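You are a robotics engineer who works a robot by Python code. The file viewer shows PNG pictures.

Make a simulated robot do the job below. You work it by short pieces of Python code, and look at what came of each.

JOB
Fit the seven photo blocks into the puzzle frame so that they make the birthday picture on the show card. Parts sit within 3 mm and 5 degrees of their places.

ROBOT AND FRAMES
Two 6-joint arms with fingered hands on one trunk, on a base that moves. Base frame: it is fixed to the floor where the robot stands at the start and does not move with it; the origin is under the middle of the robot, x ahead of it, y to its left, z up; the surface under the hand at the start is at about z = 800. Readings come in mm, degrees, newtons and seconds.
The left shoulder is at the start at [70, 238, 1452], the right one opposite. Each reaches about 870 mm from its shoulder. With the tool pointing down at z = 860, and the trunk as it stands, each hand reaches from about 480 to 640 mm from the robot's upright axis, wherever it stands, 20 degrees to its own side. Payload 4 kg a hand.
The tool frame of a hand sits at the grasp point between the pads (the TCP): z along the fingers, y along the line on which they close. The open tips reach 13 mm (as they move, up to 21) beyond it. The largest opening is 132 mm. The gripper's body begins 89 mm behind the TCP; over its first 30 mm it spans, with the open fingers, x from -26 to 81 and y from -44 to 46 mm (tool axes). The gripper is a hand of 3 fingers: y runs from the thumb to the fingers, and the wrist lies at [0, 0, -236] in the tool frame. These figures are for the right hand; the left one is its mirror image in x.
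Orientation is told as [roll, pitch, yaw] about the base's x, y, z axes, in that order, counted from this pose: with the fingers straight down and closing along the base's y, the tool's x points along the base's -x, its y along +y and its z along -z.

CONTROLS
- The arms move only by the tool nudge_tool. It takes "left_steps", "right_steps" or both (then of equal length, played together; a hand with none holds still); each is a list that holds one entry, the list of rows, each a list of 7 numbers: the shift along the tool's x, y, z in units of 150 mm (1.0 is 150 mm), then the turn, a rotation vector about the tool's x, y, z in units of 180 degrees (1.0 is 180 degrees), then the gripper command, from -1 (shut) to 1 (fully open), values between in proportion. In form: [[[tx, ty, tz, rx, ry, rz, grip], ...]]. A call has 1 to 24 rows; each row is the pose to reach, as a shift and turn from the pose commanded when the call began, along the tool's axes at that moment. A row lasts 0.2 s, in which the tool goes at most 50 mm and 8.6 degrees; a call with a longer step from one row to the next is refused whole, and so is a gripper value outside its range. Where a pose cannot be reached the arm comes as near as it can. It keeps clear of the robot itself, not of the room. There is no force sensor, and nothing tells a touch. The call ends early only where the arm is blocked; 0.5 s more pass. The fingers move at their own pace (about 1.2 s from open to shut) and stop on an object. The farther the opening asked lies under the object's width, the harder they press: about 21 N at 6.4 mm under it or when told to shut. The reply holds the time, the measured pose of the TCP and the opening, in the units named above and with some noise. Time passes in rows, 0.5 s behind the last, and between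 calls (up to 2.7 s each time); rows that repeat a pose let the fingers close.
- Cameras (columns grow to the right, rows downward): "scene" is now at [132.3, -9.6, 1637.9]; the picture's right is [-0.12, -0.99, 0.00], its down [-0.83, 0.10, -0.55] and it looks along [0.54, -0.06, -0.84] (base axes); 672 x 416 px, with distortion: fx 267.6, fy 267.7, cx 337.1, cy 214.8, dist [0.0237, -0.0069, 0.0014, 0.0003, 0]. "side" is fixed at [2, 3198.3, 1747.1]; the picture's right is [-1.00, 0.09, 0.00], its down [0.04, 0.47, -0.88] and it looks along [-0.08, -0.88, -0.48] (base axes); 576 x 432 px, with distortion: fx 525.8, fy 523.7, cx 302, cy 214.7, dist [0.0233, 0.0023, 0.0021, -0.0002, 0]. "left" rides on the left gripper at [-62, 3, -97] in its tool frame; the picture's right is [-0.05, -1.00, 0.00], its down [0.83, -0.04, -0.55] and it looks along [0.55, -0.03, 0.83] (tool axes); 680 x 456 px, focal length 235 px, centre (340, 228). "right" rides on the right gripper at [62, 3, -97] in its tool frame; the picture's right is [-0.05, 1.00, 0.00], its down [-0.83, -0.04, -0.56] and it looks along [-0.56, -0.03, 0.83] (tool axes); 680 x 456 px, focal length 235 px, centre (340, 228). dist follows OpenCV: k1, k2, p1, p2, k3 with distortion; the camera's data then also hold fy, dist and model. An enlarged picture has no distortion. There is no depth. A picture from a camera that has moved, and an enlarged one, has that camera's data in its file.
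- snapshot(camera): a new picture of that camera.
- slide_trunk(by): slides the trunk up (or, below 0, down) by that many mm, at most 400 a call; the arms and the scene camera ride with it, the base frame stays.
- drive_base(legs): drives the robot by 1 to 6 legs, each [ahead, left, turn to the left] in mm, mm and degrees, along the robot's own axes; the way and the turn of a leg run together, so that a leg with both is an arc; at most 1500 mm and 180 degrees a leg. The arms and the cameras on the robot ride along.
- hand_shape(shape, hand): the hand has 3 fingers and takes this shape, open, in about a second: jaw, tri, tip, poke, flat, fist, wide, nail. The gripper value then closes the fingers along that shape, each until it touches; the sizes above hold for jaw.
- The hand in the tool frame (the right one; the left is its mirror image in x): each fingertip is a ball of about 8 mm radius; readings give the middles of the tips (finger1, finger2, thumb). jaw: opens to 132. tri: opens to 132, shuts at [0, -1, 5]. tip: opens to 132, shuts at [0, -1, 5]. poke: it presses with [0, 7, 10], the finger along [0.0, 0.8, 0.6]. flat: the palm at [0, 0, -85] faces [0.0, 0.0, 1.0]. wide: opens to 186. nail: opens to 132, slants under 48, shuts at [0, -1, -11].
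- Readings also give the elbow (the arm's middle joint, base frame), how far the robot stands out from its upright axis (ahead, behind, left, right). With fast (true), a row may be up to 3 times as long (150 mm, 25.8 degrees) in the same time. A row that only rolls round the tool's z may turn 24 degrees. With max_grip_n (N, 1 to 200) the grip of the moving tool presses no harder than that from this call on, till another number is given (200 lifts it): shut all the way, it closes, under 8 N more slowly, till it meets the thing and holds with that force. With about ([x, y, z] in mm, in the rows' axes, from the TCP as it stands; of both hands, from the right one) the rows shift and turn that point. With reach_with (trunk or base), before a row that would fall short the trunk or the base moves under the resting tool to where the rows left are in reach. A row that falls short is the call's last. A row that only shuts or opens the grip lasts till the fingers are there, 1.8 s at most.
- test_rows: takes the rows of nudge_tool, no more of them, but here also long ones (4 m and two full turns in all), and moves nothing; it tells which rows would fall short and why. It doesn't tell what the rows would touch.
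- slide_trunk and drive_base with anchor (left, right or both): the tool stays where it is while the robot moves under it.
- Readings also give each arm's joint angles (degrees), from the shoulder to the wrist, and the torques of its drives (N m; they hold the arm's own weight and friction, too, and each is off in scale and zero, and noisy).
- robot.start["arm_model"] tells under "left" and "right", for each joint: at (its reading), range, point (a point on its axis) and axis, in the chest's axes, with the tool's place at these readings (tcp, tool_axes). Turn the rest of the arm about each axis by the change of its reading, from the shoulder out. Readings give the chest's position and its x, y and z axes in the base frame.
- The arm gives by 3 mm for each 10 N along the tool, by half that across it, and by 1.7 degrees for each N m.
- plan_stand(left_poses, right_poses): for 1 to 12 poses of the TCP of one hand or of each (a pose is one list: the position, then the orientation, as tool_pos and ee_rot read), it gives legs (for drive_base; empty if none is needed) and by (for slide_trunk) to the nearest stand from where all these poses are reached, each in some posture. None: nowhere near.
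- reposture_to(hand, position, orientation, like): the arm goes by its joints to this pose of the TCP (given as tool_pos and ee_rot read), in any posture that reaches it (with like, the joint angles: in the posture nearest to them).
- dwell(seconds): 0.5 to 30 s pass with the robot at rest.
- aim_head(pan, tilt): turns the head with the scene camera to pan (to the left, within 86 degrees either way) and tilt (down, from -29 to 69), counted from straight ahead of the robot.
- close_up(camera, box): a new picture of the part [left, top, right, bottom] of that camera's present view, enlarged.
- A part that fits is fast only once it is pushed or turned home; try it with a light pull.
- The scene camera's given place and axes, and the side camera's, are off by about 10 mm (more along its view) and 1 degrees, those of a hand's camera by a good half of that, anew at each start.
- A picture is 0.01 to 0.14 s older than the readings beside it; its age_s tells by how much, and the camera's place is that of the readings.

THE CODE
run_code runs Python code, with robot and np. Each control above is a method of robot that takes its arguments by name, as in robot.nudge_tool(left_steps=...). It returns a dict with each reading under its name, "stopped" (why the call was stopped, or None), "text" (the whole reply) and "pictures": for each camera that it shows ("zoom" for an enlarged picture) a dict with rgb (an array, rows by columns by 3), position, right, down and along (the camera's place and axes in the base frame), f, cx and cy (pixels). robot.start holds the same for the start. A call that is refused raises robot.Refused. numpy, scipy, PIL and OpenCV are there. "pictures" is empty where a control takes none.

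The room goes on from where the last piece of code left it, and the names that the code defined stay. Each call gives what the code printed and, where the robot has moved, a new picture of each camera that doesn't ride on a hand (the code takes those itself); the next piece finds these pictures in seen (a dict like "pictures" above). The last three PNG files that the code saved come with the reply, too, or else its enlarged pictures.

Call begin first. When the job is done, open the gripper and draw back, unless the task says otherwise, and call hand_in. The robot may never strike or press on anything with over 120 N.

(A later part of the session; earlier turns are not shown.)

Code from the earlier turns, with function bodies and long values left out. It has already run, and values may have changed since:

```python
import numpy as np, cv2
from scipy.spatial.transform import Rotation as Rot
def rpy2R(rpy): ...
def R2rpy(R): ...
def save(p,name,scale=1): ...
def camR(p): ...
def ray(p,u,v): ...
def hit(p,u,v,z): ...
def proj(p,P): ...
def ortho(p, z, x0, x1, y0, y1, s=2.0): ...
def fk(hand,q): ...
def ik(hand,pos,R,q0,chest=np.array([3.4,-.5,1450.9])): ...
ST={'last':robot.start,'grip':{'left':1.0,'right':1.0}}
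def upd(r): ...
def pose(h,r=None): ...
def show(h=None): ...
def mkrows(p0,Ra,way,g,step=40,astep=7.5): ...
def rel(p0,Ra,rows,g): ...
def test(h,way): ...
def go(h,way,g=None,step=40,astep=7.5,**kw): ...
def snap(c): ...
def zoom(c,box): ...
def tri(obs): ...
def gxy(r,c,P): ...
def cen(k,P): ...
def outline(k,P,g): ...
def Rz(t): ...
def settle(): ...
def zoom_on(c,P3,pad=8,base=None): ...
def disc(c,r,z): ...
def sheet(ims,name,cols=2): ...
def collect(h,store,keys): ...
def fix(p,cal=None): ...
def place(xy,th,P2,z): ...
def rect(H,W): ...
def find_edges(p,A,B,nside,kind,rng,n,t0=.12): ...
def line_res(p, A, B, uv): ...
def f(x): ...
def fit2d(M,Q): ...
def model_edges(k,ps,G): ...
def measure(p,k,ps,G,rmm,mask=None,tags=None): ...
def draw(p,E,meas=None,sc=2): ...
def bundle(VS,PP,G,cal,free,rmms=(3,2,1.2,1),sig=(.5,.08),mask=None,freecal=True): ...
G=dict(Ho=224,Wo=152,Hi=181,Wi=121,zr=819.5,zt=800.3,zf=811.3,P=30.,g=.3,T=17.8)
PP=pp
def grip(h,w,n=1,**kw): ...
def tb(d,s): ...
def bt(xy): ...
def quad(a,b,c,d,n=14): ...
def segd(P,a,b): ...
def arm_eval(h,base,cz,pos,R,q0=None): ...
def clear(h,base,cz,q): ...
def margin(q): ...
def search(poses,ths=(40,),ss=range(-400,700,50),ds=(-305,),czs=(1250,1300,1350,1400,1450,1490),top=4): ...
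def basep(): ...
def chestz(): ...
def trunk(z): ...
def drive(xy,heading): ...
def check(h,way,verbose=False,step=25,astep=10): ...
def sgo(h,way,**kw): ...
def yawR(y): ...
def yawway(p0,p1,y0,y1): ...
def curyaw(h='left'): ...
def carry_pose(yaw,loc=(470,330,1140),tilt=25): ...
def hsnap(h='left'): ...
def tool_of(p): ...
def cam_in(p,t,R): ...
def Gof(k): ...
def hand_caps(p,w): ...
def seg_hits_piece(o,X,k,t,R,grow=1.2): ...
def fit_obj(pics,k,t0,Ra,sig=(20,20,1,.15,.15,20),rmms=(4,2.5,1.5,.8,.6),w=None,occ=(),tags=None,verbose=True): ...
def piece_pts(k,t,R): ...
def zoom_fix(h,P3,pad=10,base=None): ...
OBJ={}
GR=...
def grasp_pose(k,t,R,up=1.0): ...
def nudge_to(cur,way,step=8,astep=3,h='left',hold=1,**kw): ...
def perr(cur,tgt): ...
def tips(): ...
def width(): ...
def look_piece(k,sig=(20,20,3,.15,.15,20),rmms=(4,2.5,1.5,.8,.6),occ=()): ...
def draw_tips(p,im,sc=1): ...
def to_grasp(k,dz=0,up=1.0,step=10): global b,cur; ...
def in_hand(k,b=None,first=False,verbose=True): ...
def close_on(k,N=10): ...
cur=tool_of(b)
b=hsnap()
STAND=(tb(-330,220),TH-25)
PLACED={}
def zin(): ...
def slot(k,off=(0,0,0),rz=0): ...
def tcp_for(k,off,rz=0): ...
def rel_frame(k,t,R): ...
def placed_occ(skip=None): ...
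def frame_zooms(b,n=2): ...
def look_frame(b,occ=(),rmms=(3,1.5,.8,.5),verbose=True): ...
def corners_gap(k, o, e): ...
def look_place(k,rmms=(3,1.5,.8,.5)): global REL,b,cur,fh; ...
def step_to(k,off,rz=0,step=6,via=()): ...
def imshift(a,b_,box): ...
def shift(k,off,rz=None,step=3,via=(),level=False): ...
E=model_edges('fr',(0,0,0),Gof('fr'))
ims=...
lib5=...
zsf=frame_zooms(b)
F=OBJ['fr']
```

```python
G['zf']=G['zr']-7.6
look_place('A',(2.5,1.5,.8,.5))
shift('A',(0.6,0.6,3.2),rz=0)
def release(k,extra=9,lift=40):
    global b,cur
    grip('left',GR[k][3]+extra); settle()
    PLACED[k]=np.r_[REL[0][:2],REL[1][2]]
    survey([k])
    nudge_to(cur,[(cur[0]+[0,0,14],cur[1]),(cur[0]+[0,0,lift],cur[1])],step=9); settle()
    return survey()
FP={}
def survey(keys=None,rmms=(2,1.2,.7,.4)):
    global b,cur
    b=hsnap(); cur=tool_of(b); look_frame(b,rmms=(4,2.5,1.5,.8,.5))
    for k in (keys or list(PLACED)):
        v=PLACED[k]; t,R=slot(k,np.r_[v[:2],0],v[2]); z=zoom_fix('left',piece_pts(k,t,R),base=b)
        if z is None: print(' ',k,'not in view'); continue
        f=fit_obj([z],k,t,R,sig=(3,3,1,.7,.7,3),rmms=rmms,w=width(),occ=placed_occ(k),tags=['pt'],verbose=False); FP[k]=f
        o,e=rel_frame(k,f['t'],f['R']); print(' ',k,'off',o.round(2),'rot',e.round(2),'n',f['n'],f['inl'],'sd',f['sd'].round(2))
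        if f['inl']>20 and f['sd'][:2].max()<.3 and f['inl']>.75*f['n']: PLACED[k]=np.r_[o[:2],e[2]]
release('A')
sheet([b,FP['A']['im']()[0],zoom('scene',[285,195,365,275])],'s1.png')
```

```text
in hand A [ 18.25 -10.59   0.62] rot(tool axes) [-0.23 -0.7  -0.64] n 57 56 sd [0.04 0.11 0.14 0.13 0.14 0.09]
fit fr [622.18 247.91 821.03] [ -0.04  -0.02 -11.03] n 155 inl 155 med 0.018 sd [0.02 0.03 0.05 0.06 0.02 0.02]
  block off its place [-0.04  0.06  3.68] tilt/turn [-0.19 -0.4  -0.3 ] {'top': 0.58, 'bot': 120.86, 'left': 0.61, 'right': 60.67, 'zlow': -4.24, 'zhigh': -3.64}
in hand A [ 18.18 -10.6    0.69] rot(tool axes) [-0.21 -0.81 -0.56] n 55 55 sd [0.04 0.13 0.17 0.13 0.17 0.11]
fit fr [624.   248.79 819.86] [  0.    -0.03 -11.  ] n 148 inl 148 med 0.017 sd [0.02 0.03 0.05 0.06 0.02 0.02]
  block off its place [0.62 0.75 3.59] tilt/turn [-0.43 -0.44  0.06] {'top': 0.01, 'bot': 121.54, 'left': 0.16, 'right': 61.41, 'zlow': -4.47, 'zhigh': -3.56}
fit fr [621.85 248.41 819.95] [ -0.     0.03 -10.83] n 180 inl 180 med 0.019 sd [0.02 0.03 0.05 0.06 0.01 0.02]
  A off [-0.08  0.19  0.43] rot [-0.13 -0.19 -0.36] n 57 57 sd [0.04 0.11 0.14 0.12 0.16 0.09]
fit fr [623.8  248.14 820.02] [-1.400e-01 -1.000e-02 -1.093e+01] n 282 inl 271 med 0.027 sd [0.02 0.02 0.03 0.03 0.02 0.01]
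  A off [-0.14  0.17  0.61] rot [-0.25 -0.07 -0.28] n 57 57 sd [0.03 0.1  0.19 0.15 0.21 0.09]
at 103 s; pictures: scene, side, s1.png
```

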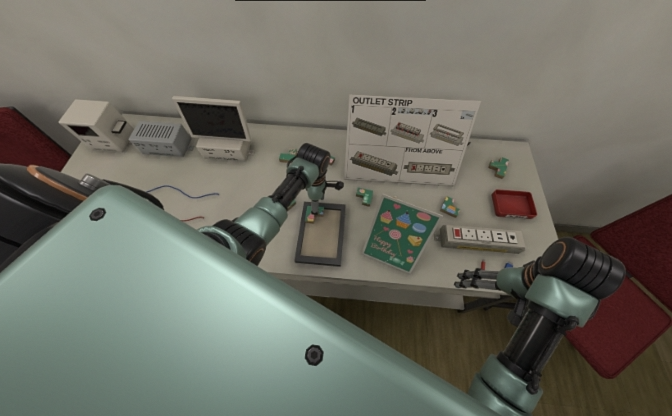

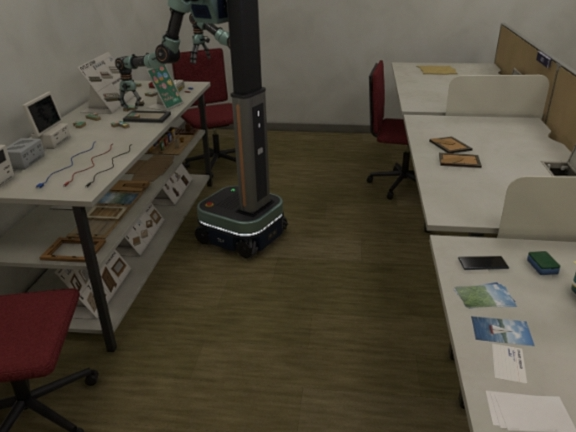

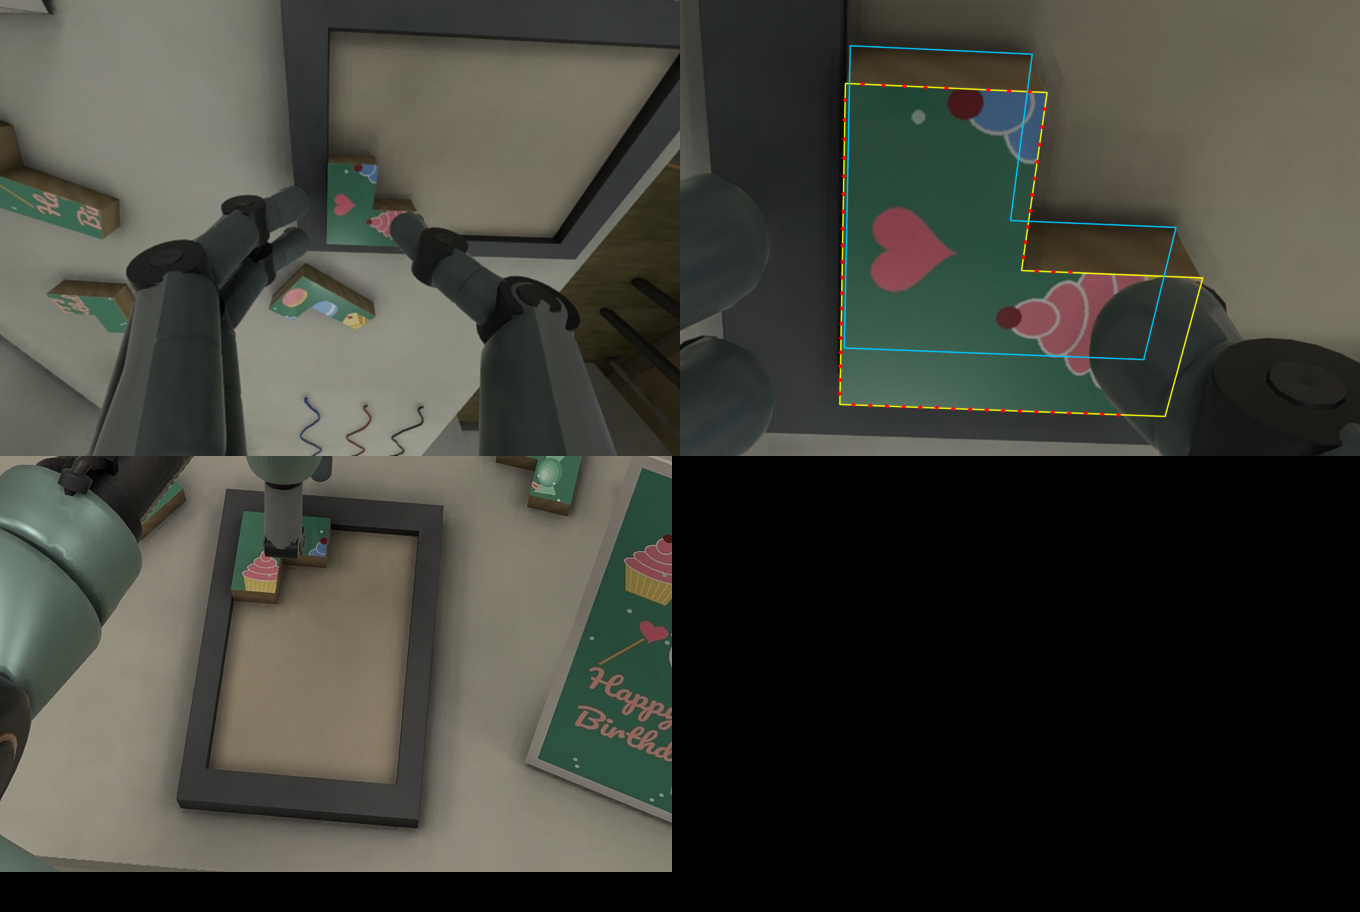

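```python
grip('left',132)
cA=slot('A')[0]; rec=[]
for yw in (-101,-11,-191,-281):
    p=cA+[0,0,55]+Rz(yw)@np.array([-8,0,0])
    sgo('left',yawway(pose('left')[0],p,curyaw(),yw),step=25); settle()
    b=hsnap(); F=look_frame(b,rmms=(5,3,1.5,.8,.5)); t,R=slot('A',np.r_[PLACED['A'][:2],0],PLACED['A'][2]); z=zoom_fix('left',piece_pts('A',t,R),base=b)
    rec.append((F,z,width()))
def reeval(g):
    G['g']=g; out=[]
    for F,z,w in rec:
        OBJ['fr']=F; t,R=slot('A',np.r_[PLACED['A'][:2],0.3],PLACED['A'][2])
        f=fit_obj([z],'A',t,R,sig=(3,3,1,.05,.05,3),rmms=(1.5,.8,.5),w=w,tags=['pt'],verbose=False); o,e=rel_frame('A',f['t'],f['R']); out.append(np.r_[o,e,f['n']])
    print('g',g); print(np.array(out).round(2))
for g in (.3,.2,.1): reeval(g)
```

```text
check: err 0.0 margin 30.4 clear ('card', 122) q_end [  8.  12.   0.  75.  12. -84.  22.]
fit fr [622.18 248.18 820.69] [ -0.11   0.07 -10.96] n 298 inl 298 med 0.045 sd [0.03 0.04 0.04 0.03 0.03 0.02]
check: err 0.0 margin 30.7 clear ('card', 120) q_end [  7.  10.   0.  77.  10. -84. 112.]
fit fr [621.4  248.7  819.82] [ -0.     0.07 -11.  ] n 485 inl 485 med 0.036 sd [0.03 0.01 0.02 0.02 0.01 0.01]
check: err 0.0 margin 30.5 clear ('card', 119) q_end [ 10.  11.   0.  73.  11. -83. -68.]
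fit fr [623.09 247.74 820.07] [ -0.08   0.09 -10.99] n 241 inl 241 med 0.027 sd [0.04 0.03 0.05 0.05 0.04 0.02]
check: err 0.0 margin 14.2 clear ('card', 122) q_end [   9.   10.    0.   74.    9.  -84. -158.]
fit fr [622.26 248.97 819.91] [  0.06  -0.06 -10.89] n 381 inl 372 med 0.031 sd [0.03 0.02 0.02 0.02 0.03 0.02]
g 0.3
[[-1.3e-01  1.8e-01  5.1e-01 -1.0e-02 -1.0e-02 -2.8e-01  6.2e+01]
 [-1.7e-01  4.0e-01  1.4e-01 -1.0e-02 -1.0e-02 -3.3e-01  6.1e+01]
 [-2.7e-01  3.4e-01  5.0e-01  0.0e+00 -1.0e-02 -3.0e-01  6.1e+01]
 [-6.0e-02  3.1e-01  2.5e-01 -0.0e+00 -0.0e+00 -3.4e-01  6.2e+01]]
g 0.2
[[-1.5e-01  3.9e-01 -5.0e-02  0.0e+00  0.0e+00 -2.4e-01  6.1e+01]
 [-3.8e-01  3.6e-01 -4.1e-01 -0.0e+00 -2.0e-02 -3.2e-01  6.1e+01]
 [-6.0e-02  3.6e-01 -4.0e-02 -0.0e+00  1.0e-02 -2.6e-01  6.1e+01]
 [-1.0e-02  8.0e-02 -3.2e-01 -1.0e-02 -0.0e+00 -3.0e-01  6.0e+01]]
g 0.1
[[-1.7e-01  5.8e-01 -5.8e-01  1.0e-02  1.0e-02 -2.1e-01  6.2e+01]
 [-5.8e-01  3.2e-01 -9.0e-01 -0.0e+00 -2.0e-02 -3.1e-01  6.1e+01]
 [ 1.3e-01  3.7e-01 -5.3e-01 -0.0e+00  2.0e-02 -2.2e-01  6.1e+01]
 [ 2.0e-02 -1.3e-01 -8.4e-01 -1.0e-02  0.0e+00 -2.8e-01  6.1e+01]]
at 119 s; pictures: scene, side, 287_zoom.png, 288_zoom.png, 289_zoom.png
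```

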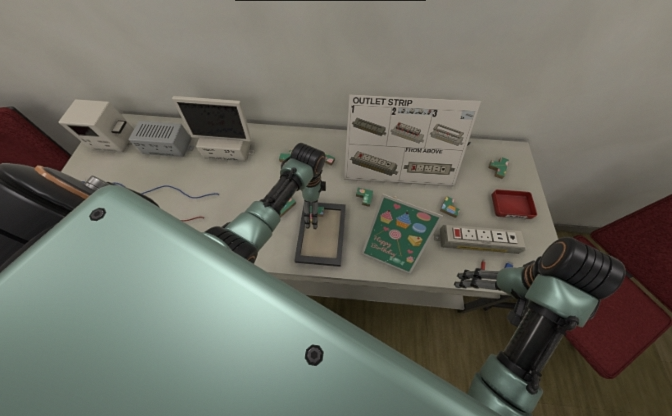

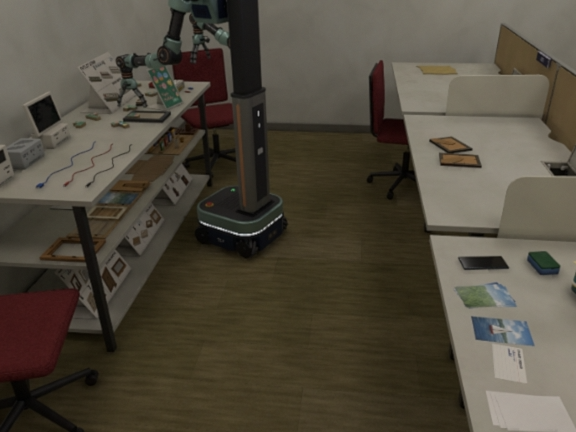

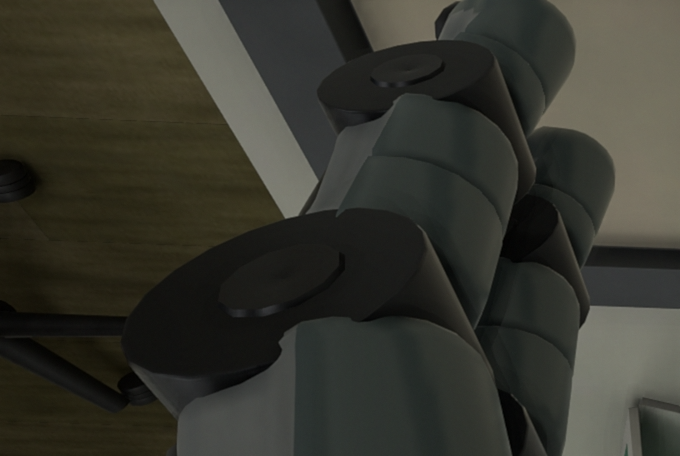

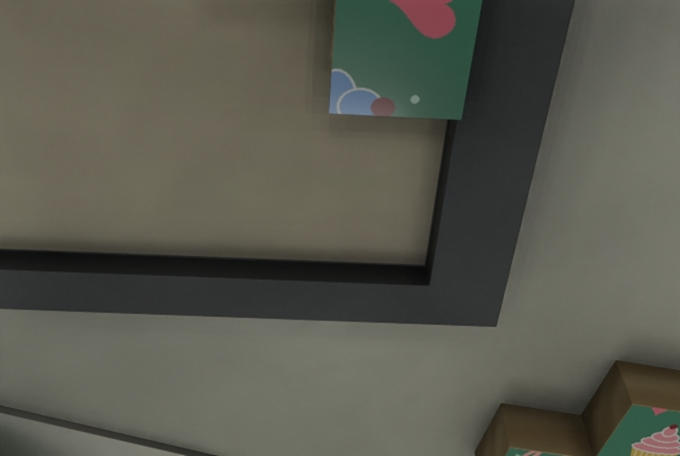

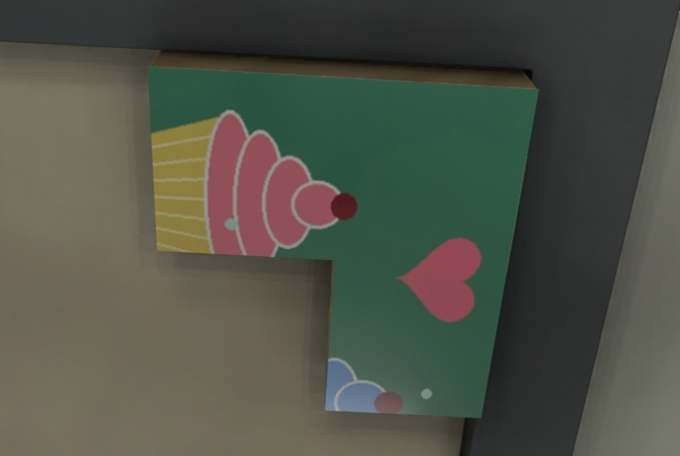

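```python
np.set_printoptions(suppress=True,linewidth=160)
G['g']=.27; G['T']=18.0; PLACED['A']=np.array([-.15,.3,-.3])
def to_carry(yaw,zup=990):
    p0,Rc=pose('left'); up=np.r_[p0[:2],max(zup,p0[2])]; cp,cR=carry_pose(yaw)
    mid=np.r_[(up[:2]+cp[:2])/2,1030]
    sgo('left',[(up,Rc)]+yawway(up,mid,curyaw(),yaw)+[(cp,cR)],step=25)
to_carry(-60)
drive(tb(-313,-280),-51); show('left')
k='B'; gp,gR=grasp_pose(k,OBJ[k]['t'],OBJ[k]['R']); print(gp,curyaw())
grip('left',GR[k][3]+20)
way=[(gp+[-20,-20,220],yawR(-50)),(gp+[0,0,110],gR),(gp+[0,0,50],gR)]
check('left',way+[(gp,gR)])
sgo('left',way,step=25); settle(); show('left')
b,cur=look_piece(k,rmms=(7,4,2.5,1.5,.8,.6)); print(perr(cur,grasp_pose(k,OBJ[k]['t'],OBJ[k]['R'])))
sheet([draw_tips(b,b['rgb'].copy()),OBJ[k]['im']()[0]],'s1.png')
```

```text
check: err 0.0 margin 6.4 clear ('card', 118) q_end [ -1.  35.   0. 126.  31. -94.  86.]
base [  60.7 -213.5  -51.1] d,s [-314. -278.]
left [612.6, -373.2, 1139.5] [11.3, -22.7, -77.7] w 131.4 q [-1.4, 35.0, 0.0, 126.3, 30.7, -94.1, 85.4]
t 133.5 base [60.7, -213.5, -51.1] chest [61.9, -216.2, 1490.7]
[ 694.40225032 -223.42229001  818.20221267] -77.7
check: err 0.0 margin 13.9 clear ('poster', 44) q_end [ 11.  27.   0.  48.  29. -64.  87.]
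check: err 0.0 margin 13.9 clear ('card', 66) q_end [  5.  31.   0.  65.  32. -73.  93.]
left [694.7, -222.0, 868.5] [-0.1, 0.1, -34.6] w 50.0 q [4.5, 31.3, 0.0, 65.3, 32.8, -73.4, 93.4]
t 140.1 base [60.7, -213.5, -51.1] chest [62.8, -214.0, 1490.4]
fit B [ 674.07 -220.93  817.42] [ -0.05  -0.03 145.2 ] n 69 inl 68 med 0.024 sd [0.08 0.06 0.18 0.13 0.12 0.1 ]
(array([  0.07,  -0.43, -49.48]), array([-0.08, -0.17, -0.15]))
at 140 s; pictures: scene, side, s1.png
```

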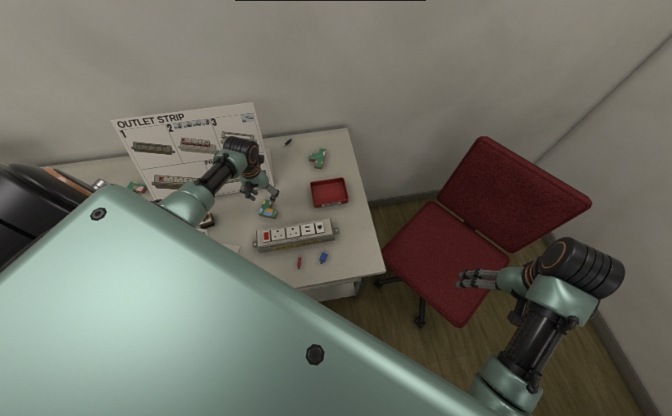

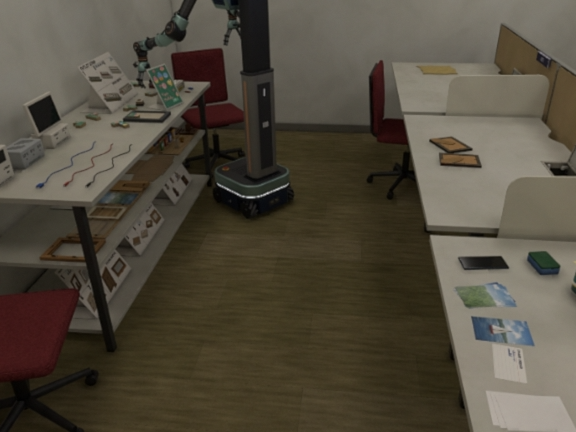

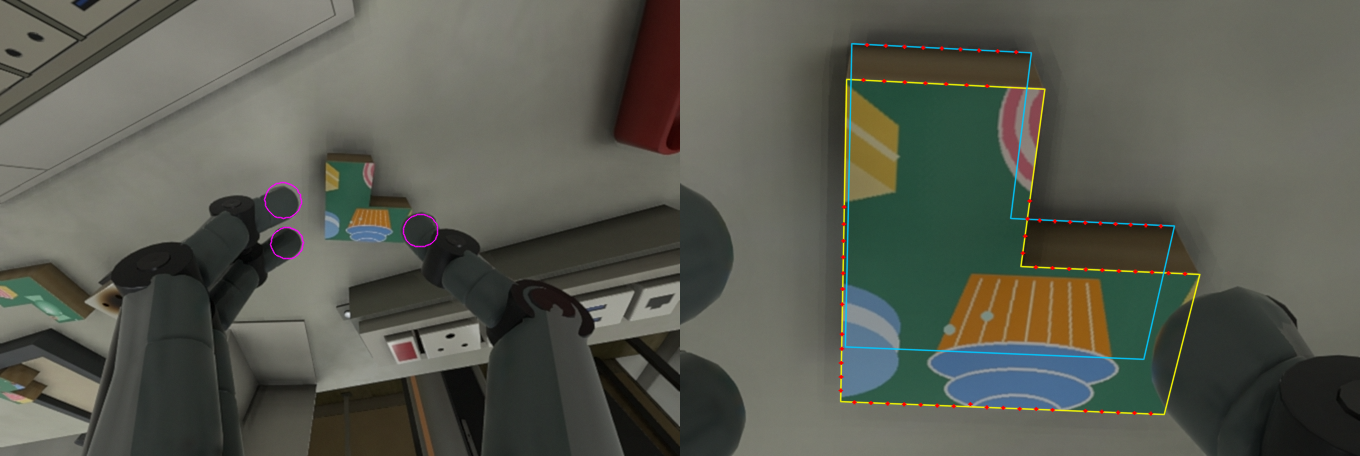

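```python
def pick(k,up=1.0):
    global b,cur
    to_grasp(k,16,up); assert OBJ[k]['inl']>20
    to_grasp(k,0,up,step=5); assert OBJ[k]['inl']>20
    e=perr(cur,grasp_pose(k,OBJ[k]['t'],OBJ[k]['R'],up))[0]
    if abs(e[2])>.6 or np.linalg.norm(e[:2])>1.2: to_grasp(k,0,up,step=5)
    f1=close_on(k)
    b=hsnap(); cur=tool_of(b)
    nudge_to(cur,[(cur[0]+[0,0,16],cur[1]),(cur[0]+[0,0,45],cur[1])],step=8); settle(); print('width',ST['last']['left_grip_width'])
    f2=in_hand(k,first=True); b=hsnap()
    sheet([f2['im']()[0],draw_tips(b,b['rgb'].copy())],'s1.png')
pick('B')
```

```text
fit B [ 672.38 -219.59  817.89] [ -0.02   0.03 145.29] n 63 inl 62 med 0.023 sd [0.08 0.05 0.13 0.1  0.11 0.09]
to go (array([ -0.31,  -0.68, -15.95]), array([0.22, 0.15, 0.41])) chest 1490.4
fit B [ 673.05 -221.21  817.69] [ -0.04   0.02 145.33] n 64 inl 63 med 0.026 sd [0.08 0.05 0.11 0.1  0.1  0.09]
to go (array([-0.08,  0.29,  0.81]), array([ 0.2 ,  0.  , -0.11])) chest 1490.4
fit B [ 672.99 -221.67  817.91] [ -0.03   0.04 145.29] n 65 inl 64 med 0.026 sd [0.08 0.05 0.12 0.1  0.1  0.09]
to go (array([-0.36,  0.15,  0.16]), array([-0.28,  0.11, -0.09])) chest 1490.4
width 26.2 [[-12.1, 21.9, 4.8], [11.9, 21.5, 5.7], [-0.9, -20.3, 4.5]]
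in hand B [18.83 -8.97  0.41] rot(tool axes) [ 1.25 -0.15 -1.02] n 48 47 sd [0.12 0.08 0.18 0.16 0.18 0.14]
width 26.0
in hand B [18.91 -9.01  0.82] rot(tool axes) [ 1.59 -1.25 -1.12] n 50 49 sd [0.12 0.09 0.18 0.16 0.18 0.16]
at 149 s; pictures: scene, side, s1.png
```

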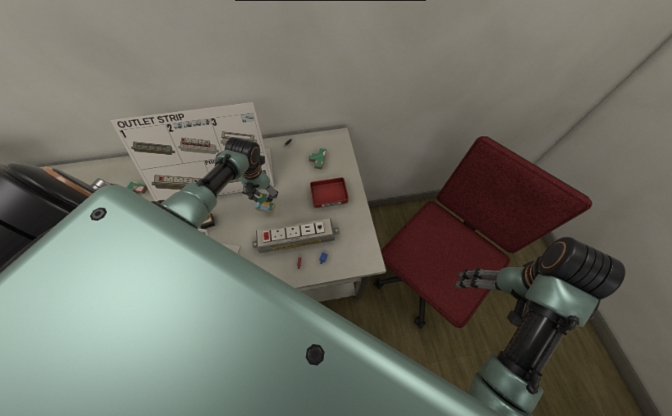

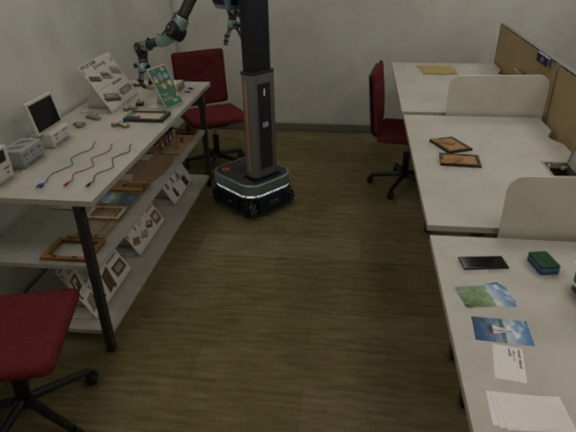

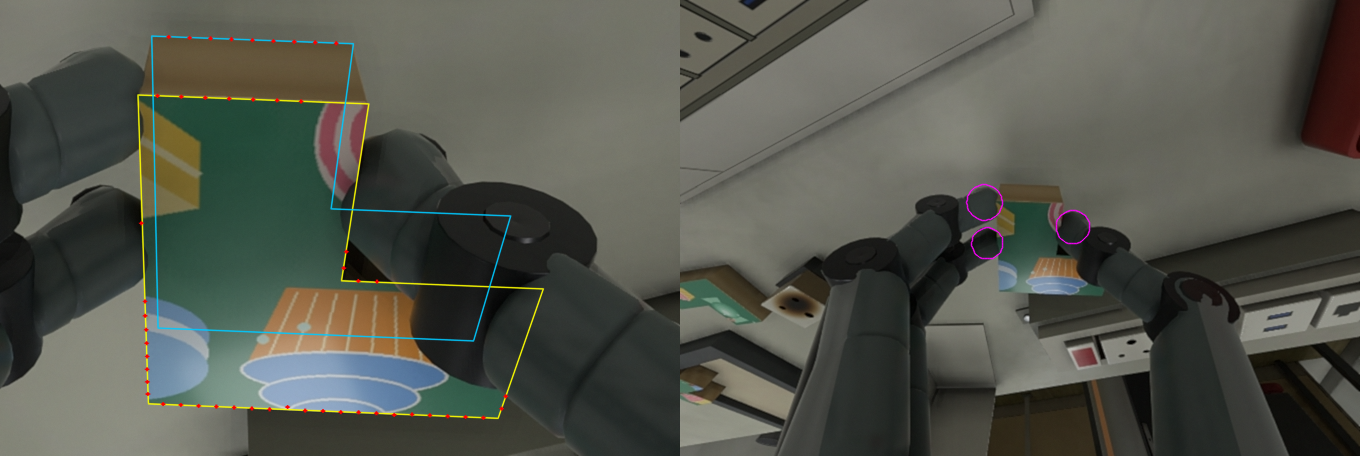

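```python
k='B'
to_carry(-206); in_hand(k)
drive(*STAND); in_hand(k)
def hover(k,off):
    tp,tR=tcp_for(k,off)
    sgo('left',[(tp+[0,0,130],tR),(tp,tR)],step=25); settle(); show('left')
    look_place(k,(8,5,3,1.5,.8,.5))
    sheet(OBJ['fr']['im']()+[b,fh['im']()[0]],'s1.png')
hover(k,(-4,-4,40))
```

```text
check: err 0.0 margin 13.5 clear ('card', 75) q_end [ -1.  35.   0. 126.  31. -94. -45.]
in hand B [19.01 -9.57  1.26] rot(tool axes) [ 0.29 -0.85 -1.01] n 47 46 sd [0.26 0.16 0.17 0.21 0.18 0.31]
base [135.5 274.9 -36.2] d,s [-333.  216.]
in hand B [19.07 -9.62  1.34] rot(tool axes) [ 0.22 -0.78 -0.93] n 47 45 sd [0.3  0.1  0.17 0.19 0.22 0.32]
check: err 0.0 margin 8.5 clear ('card', 56) q_end [  2.   2.   0.  81.   2. -83. -66.]
left [630.5, 228.1, 871.5] [0.1, 0.7, 168.3] w 25.7 q [1.9, 1.9, 0.0, 82.4, 1.9, -83.4, -65.7]
t 166.5 base [135.5, 274.9, -36.2] chest [140.9, 276.4, 1490.0]
in hand B [19.06 -9.56  1.13] rot(tool axes) [ 0.42 -1.17 -1.08] n 46 45 sd [0.21 0.06 0.26 0.25 0.19 0.24]
fit fr [620.96 248.35 819.79] [ -0.3    0.04 -10.97] n 181 inl 181 med 0.041 sd [0.2  0.09 0.06 0.1  0.05 0.03]
  block off its place [-3.91 -4.39 41.44] tilt/turn [0.51 0.47 0.29] {'top': 34.71, 'bot': 86.69, 'left': 34.88, 'right': 26.36, 'zlow': 33.41, 'zhigh': 34.19}
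at 166 s; pictures: scene, side, s1.png
```

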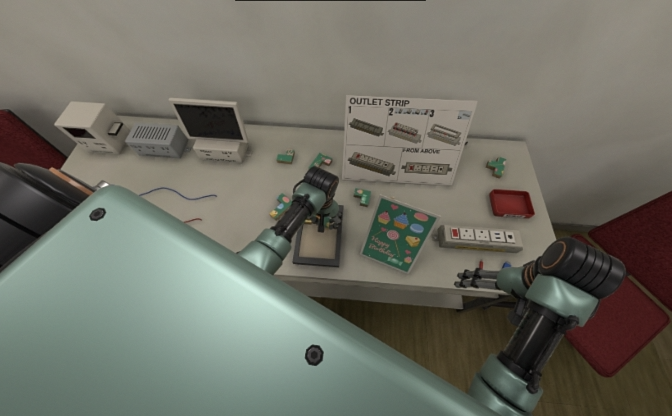

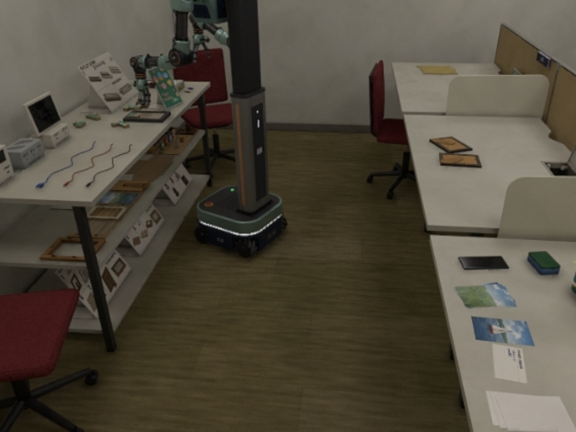

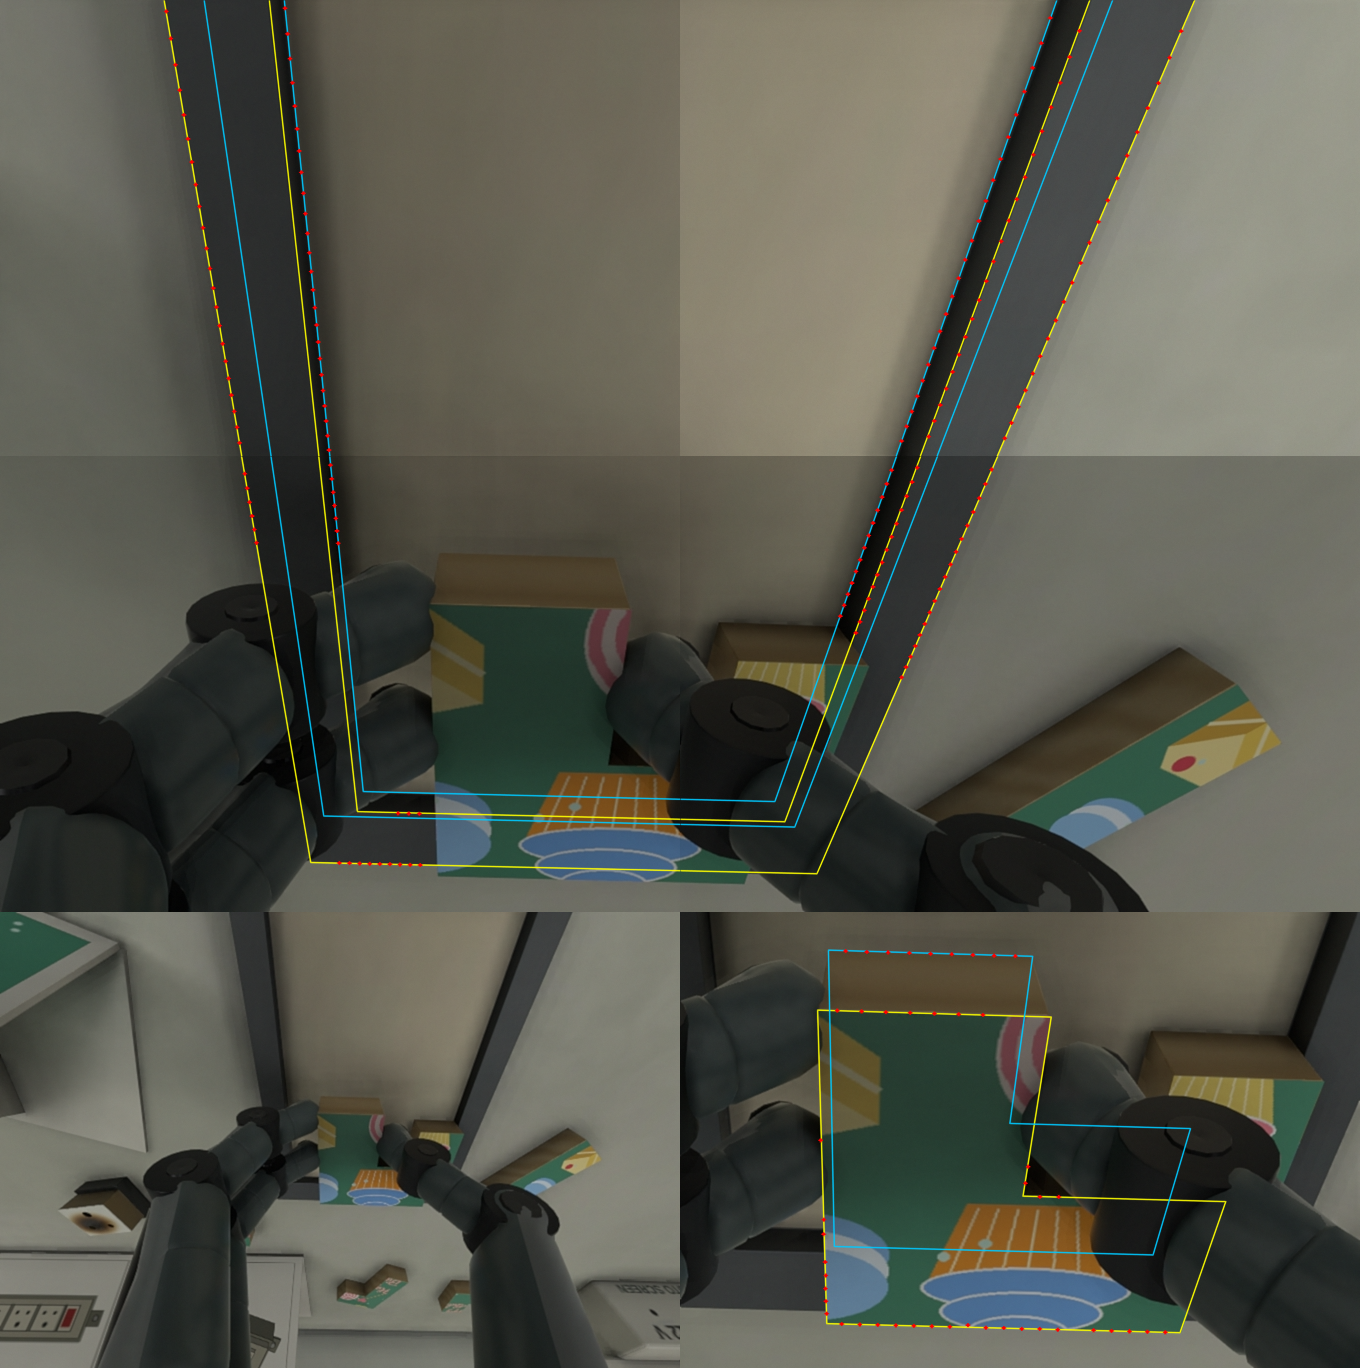

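```python
shift(k,(-3.5,-3,20),rz=0,step=6,level=True)
shift(k,(-3,-2.5,1.5),rz=0,step=4)
sheet([b,fh['im']()[0],zoom('scene',[285,195,365,275])],'s1.png')
```

```text
in hand B [19.09 -9.58  1.14] rot(tool axes) [ 0.28 -1.04 -1.03] n 42 42 sd [0.21 0.06 0.25 0.27 0.18 0.26]
fit fr [622.26 249.32 819.53] [  0.02   0.16 -10.88] n 218 inl 217 med 0.032 sd [0.13 0.04 0.04 0.04 0.04 0.03]
  block off its place [-4.54 -2.21 19.82] tilt/turn [-0.27 -0.32 -0.08] {'top': 35.16, 'bot': 86.3, 'left': 33.06, 'right': 28.44, 'zlow': 12.01, 'zhigh': 12.48}
in hand B [19.09 -9.54  1.14] rot(tool axes) [ 0.68 -1.09 -1.19] n 49 48 sd [0.15 0.06 0.19 0.17 0.17 0.16]
fit fr [622.75 248.64 819.78] [  0.05   0.08 -10.89] n 255 inl 249 med 0.039 sd [0.11 0.04 0.03 0.03 0.03 0.02]
  block off its place [-3.49 -2.68  1.49] tilt/turn [ 0.11 -0.29  0.11] {'top': 34.12, 'bot': 87.36, 'left': 33.36, 'right': 28.06, 'zlow': -6.33, 'zhigh': -5.92}
at 170 s; pictures: scene, side, s1.png
```

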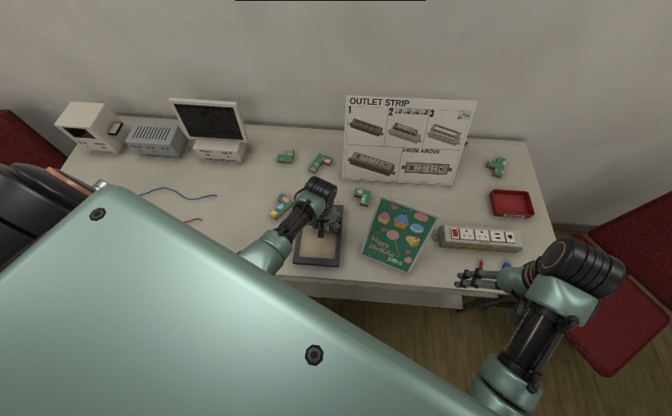

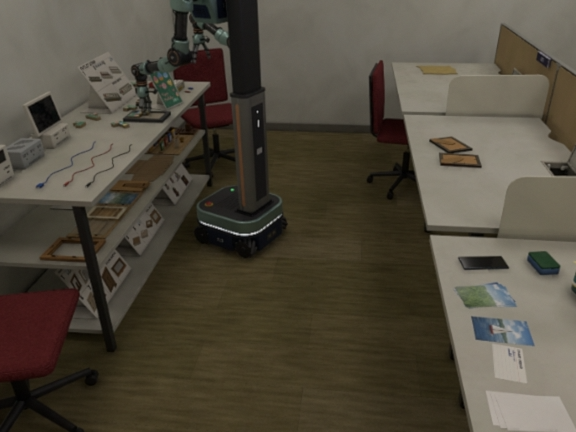

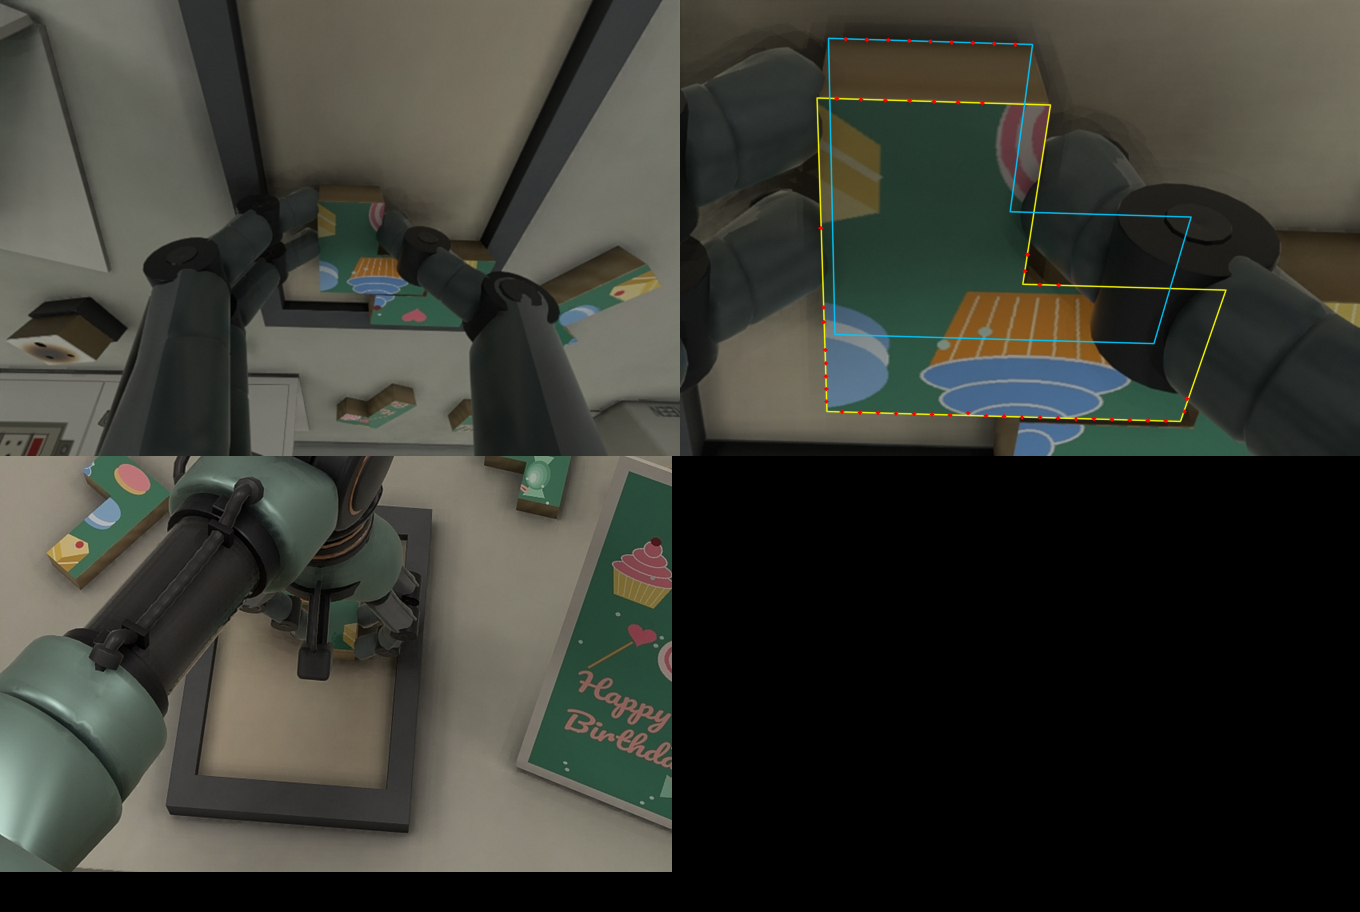

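```python
shift(k,(-0.5,-0.3,1.3),step=2)
shift(k,(1.0,1.0,1.2),step=2)
sheet([b,fh['im']()[0]],'s1.png')
```

```text
in hand B [19.08 -9.55  1.13] rot(tool axes) [ 0.69 -1.07 -1.23] n 40 39 sd [0.19 0.06 0.24 0.33 0.2  0.22]
fit fr [623.1  248.71 820.27] [ -0.01  -0.   -10.9 ] n 251 inl 242 med 0.036 sd [0.12 0.04 0.03 0.03 0.03 0.03]
  block off its place [-0.54 -0.14  1.37] tilt/turn [ 0.1  -0.32  0.13] {'top': 31.16, 'bot': 90.32, 'left': 30.82, 'right': 30.59, 'zlow': -6.47, 'zhigh': -6.03}
in hand B [19.07 -9.52  1.14] rot(tool axes) [ 0.44 -1.14 -1.1 ] n 41 40 sd [0.19 0.06 0.24 0.32 0.19 0.22]
fit fr [621.43 247.55 820.19] [  0.02   0.16 -10.93] n 242 inl 235 med 0.034 sd [0.12 0.04 0.03 0.04 0.03 0.03]
  block off its place [1.01 1.15 1.33] tilt/turn [-0.15 -0.26 -0.03] {'top': 29.66, 'bot': 91.84, 'left': 29.66, 'right': 31.86, 'zlow': -6.44, 'zhigh': -6.1}
at 173 s; pictures: scene, side, s1.png
```

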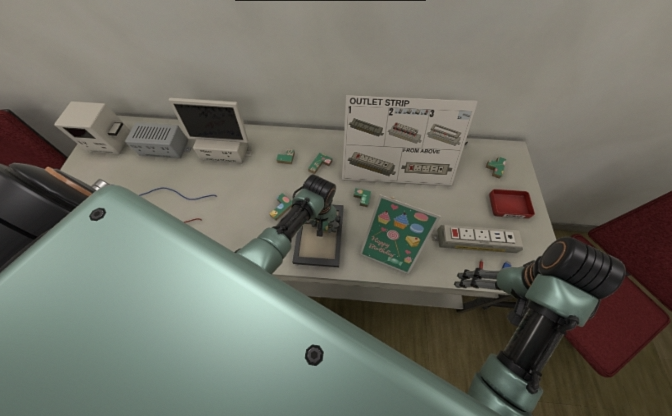

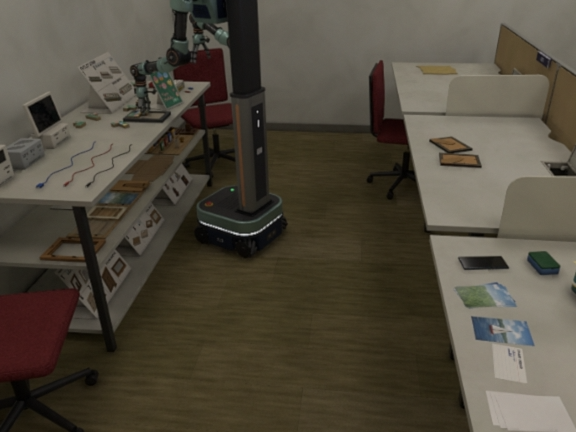

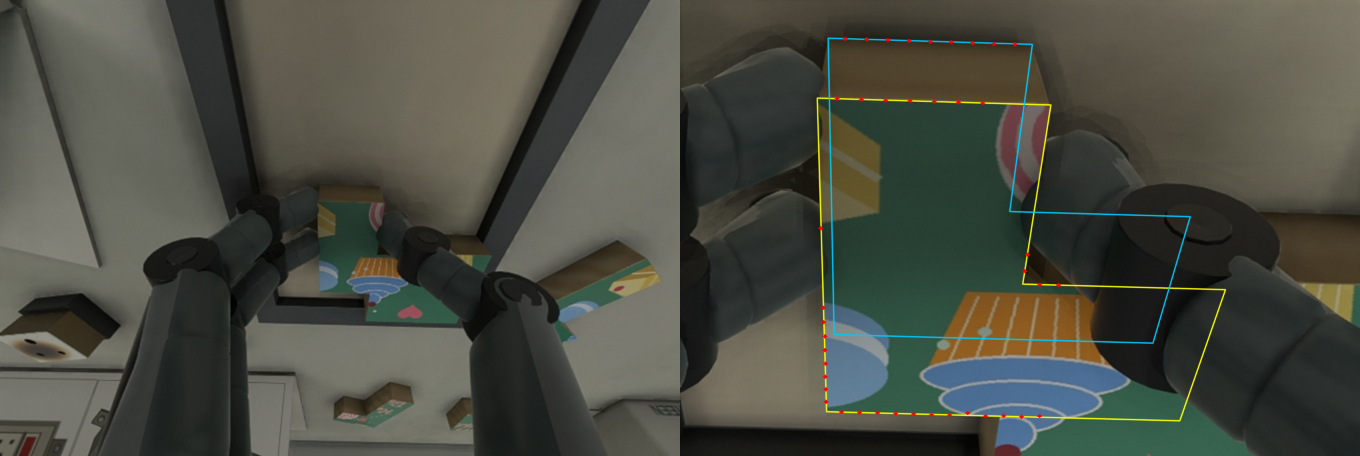

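```python
PLACED['A']=np.array([.5,.6,0.])
shift(k,(-0.8,0.6,0.4),step=2)
release(k)
sheet([b,FP['B']['im']()[0],FP['A']['im']()[0],zoom('scene',[285,195,365,275])],'s1.png')
```

```text
in hand B [19.13 -9.55  1.18] rot(tool axes) [ 0.63 -1.09 -1.11] n 49 48 sd [0.14 0.06 0.18 0.16 0.17 0.15]
fit fr [622.9  249.68 820.08] [ -0.02   0.07 -10.98] n 243 inl 236 med 0.036 sd [0.12 0.04 0.03 0.04 0.03 0.03]
  block off its place [-1.18  0.55  0.03] tilt/turn [ 0.06 -0.28  0.02] {'top': 31.86, 'bot': 89.67, 'left': 30.19, 'right': 31.33, 'zlow': -7.77, 'zhigh': -7.42}
fit fr [622.94 249.68 820.08] [ -0.03   0.06 -11.  ] n 252 inl 246 med 0.038 sd [0.12 0.04 0.03 0.03 0.03 0.03]
  B off [-1.12  0.61 -0.08] rot [0.2  0.   0.09] n 46 46 sd [0.19 0.05 0.22 0.19 0.16 0.17]
fit fr [620.76 247.64 820.43] [ -0.08   0.22 -10.89] n 249 inl 246 med 0.042 sd [0.1  0.03 0.04 0.04 0.04 0.02]
  A off [0.46 0.53 0.06] rot [ 0.07 -0.11  0.07] n 32 32 sd [0.63 0.05 0.73 0.32 0.34 0.25]
  B off [-1.2   0.56 -0.05] rot [ 0.25 -0.01  0.04] n 45 45 sd [0.17 0.05 0.3  0.26 0.21 0.16]
at 178 s; pictures: scene, side, s1.png
```

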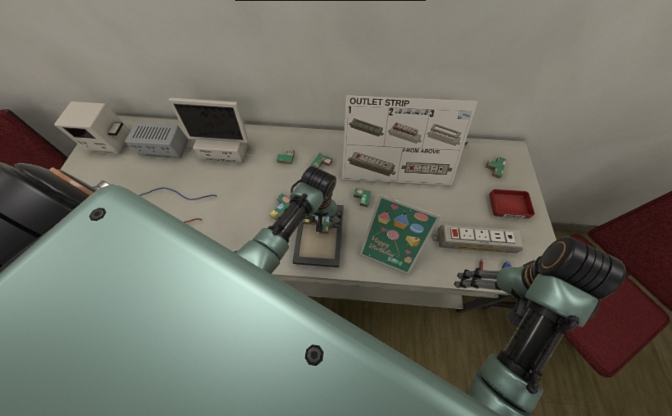

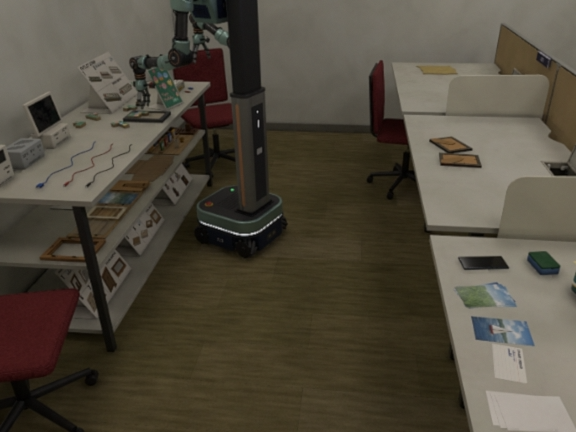

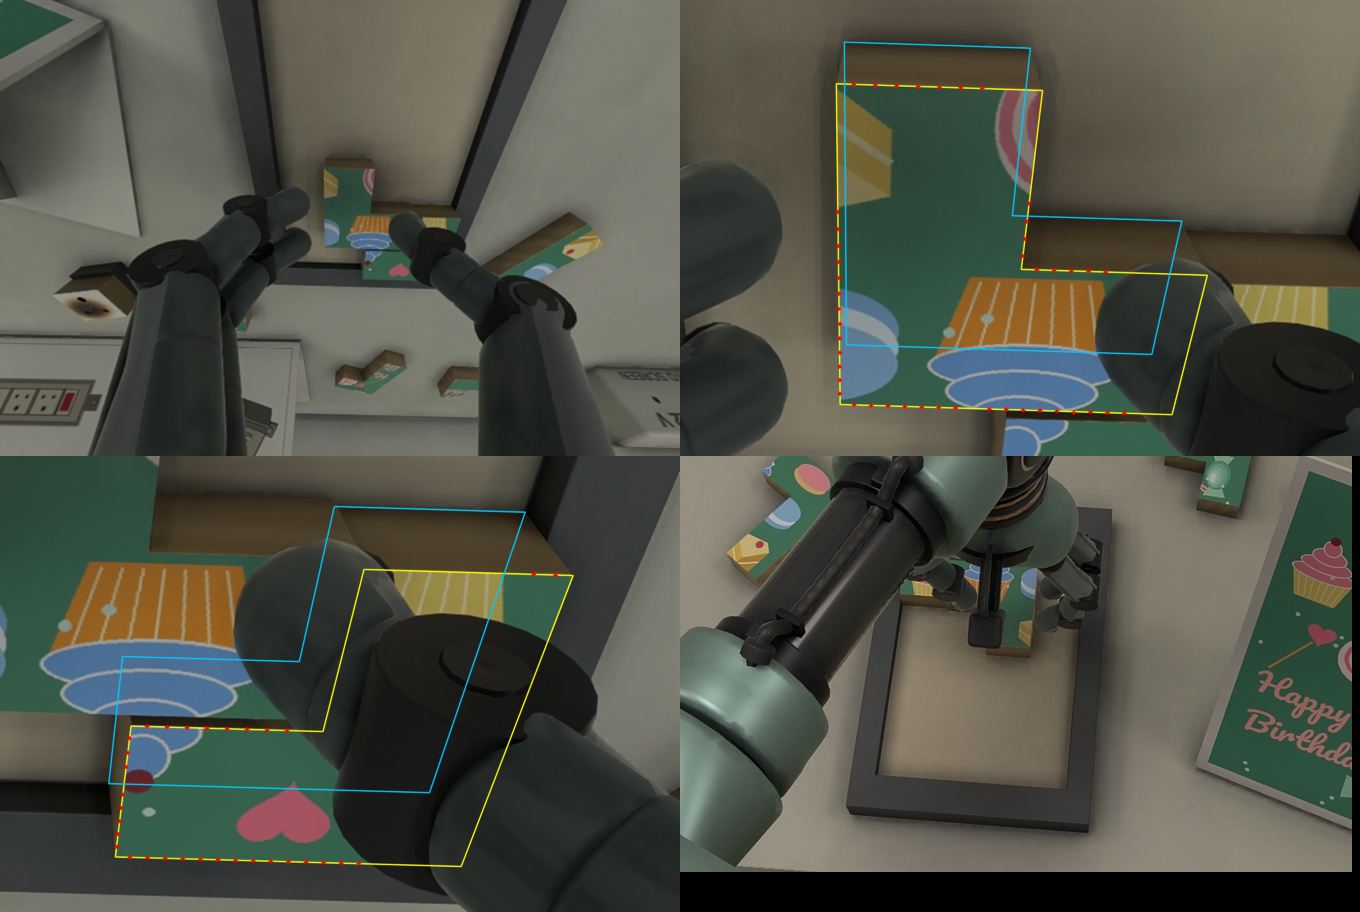

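```python
for j in 'CDF': OBJ[j]=dict(t=np.r_[PP[j][:2],818.],R=Rz(PP[j][2]),e=np.array([0,0,PP[j][2]]))
def approach(k,yaw,zs=930,extra=18):
    global b,cur
    gp,gR=grasp_pose(k,OBJ[k]['t'],OBJ[k]['R']); p0,Rc=pose('left'); up=np.r_[p0[:2],max(zs,p0[2])]
    way=[(up,Rc)]+yawway(up,np.r_[gp[:2],zs],curyaw(),yaw)+[(gp+[0,0,50],gR)]
    check('left',way+[(gp,gR)])
    grip('left',GR[k][3]+extra)
    sgo('left',way,step=25); settle(); show('left')
    b,cur=look_piece(k,rmms=(7,4,2.5,1.5,.8,.6)); print(perr(cur,grasp_pose(k,OBJ[k]['t'],OBJ[k]['R'])),tips().tolist())
    sheet([draw_tips(b,b['rgb'].copy()),OBJ[k]['im']()[0]],'s1.png')
k='C'; approach(k,-138.5,zs=900)
```

```text
check: err 0.0 margin 21.4 clear ('card', 61) q_end [ 10.  22.   0.  54.  23. -67. -26.]
check: err 0.0 margin 23.7 clear ('card', 61) q_end [  6.  25.   0.  69.  26. -77. -21.]
left [733.0, 376.3, 867.5] [0.0, -0.1, -138.6] w 106.9 q [4.8, 25.2, 0.0, 70.0, 25.9, -76.7, -21.0]
t 182.7 base [135.5, 274.9, -36.2] chest [141.0, 275.3, 1490.3]
fit C [743.85 373.59 818.23] [  0.01   0.01 -48.39] n 109 inl 109 med 0.018 sd [0.06 0.03 0.12 0.12 0.1  0.06]
(array([  0.93,  -0.7 , -49.22]), array([ 0.13, -0.07,  0.19])) [[-11.7, 60.7, 4.9], [11.5, 61.4, 4.7], [-0.4, -63.0, 3.9]]
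at 183 s; pictures: scene, side, s1.png
```

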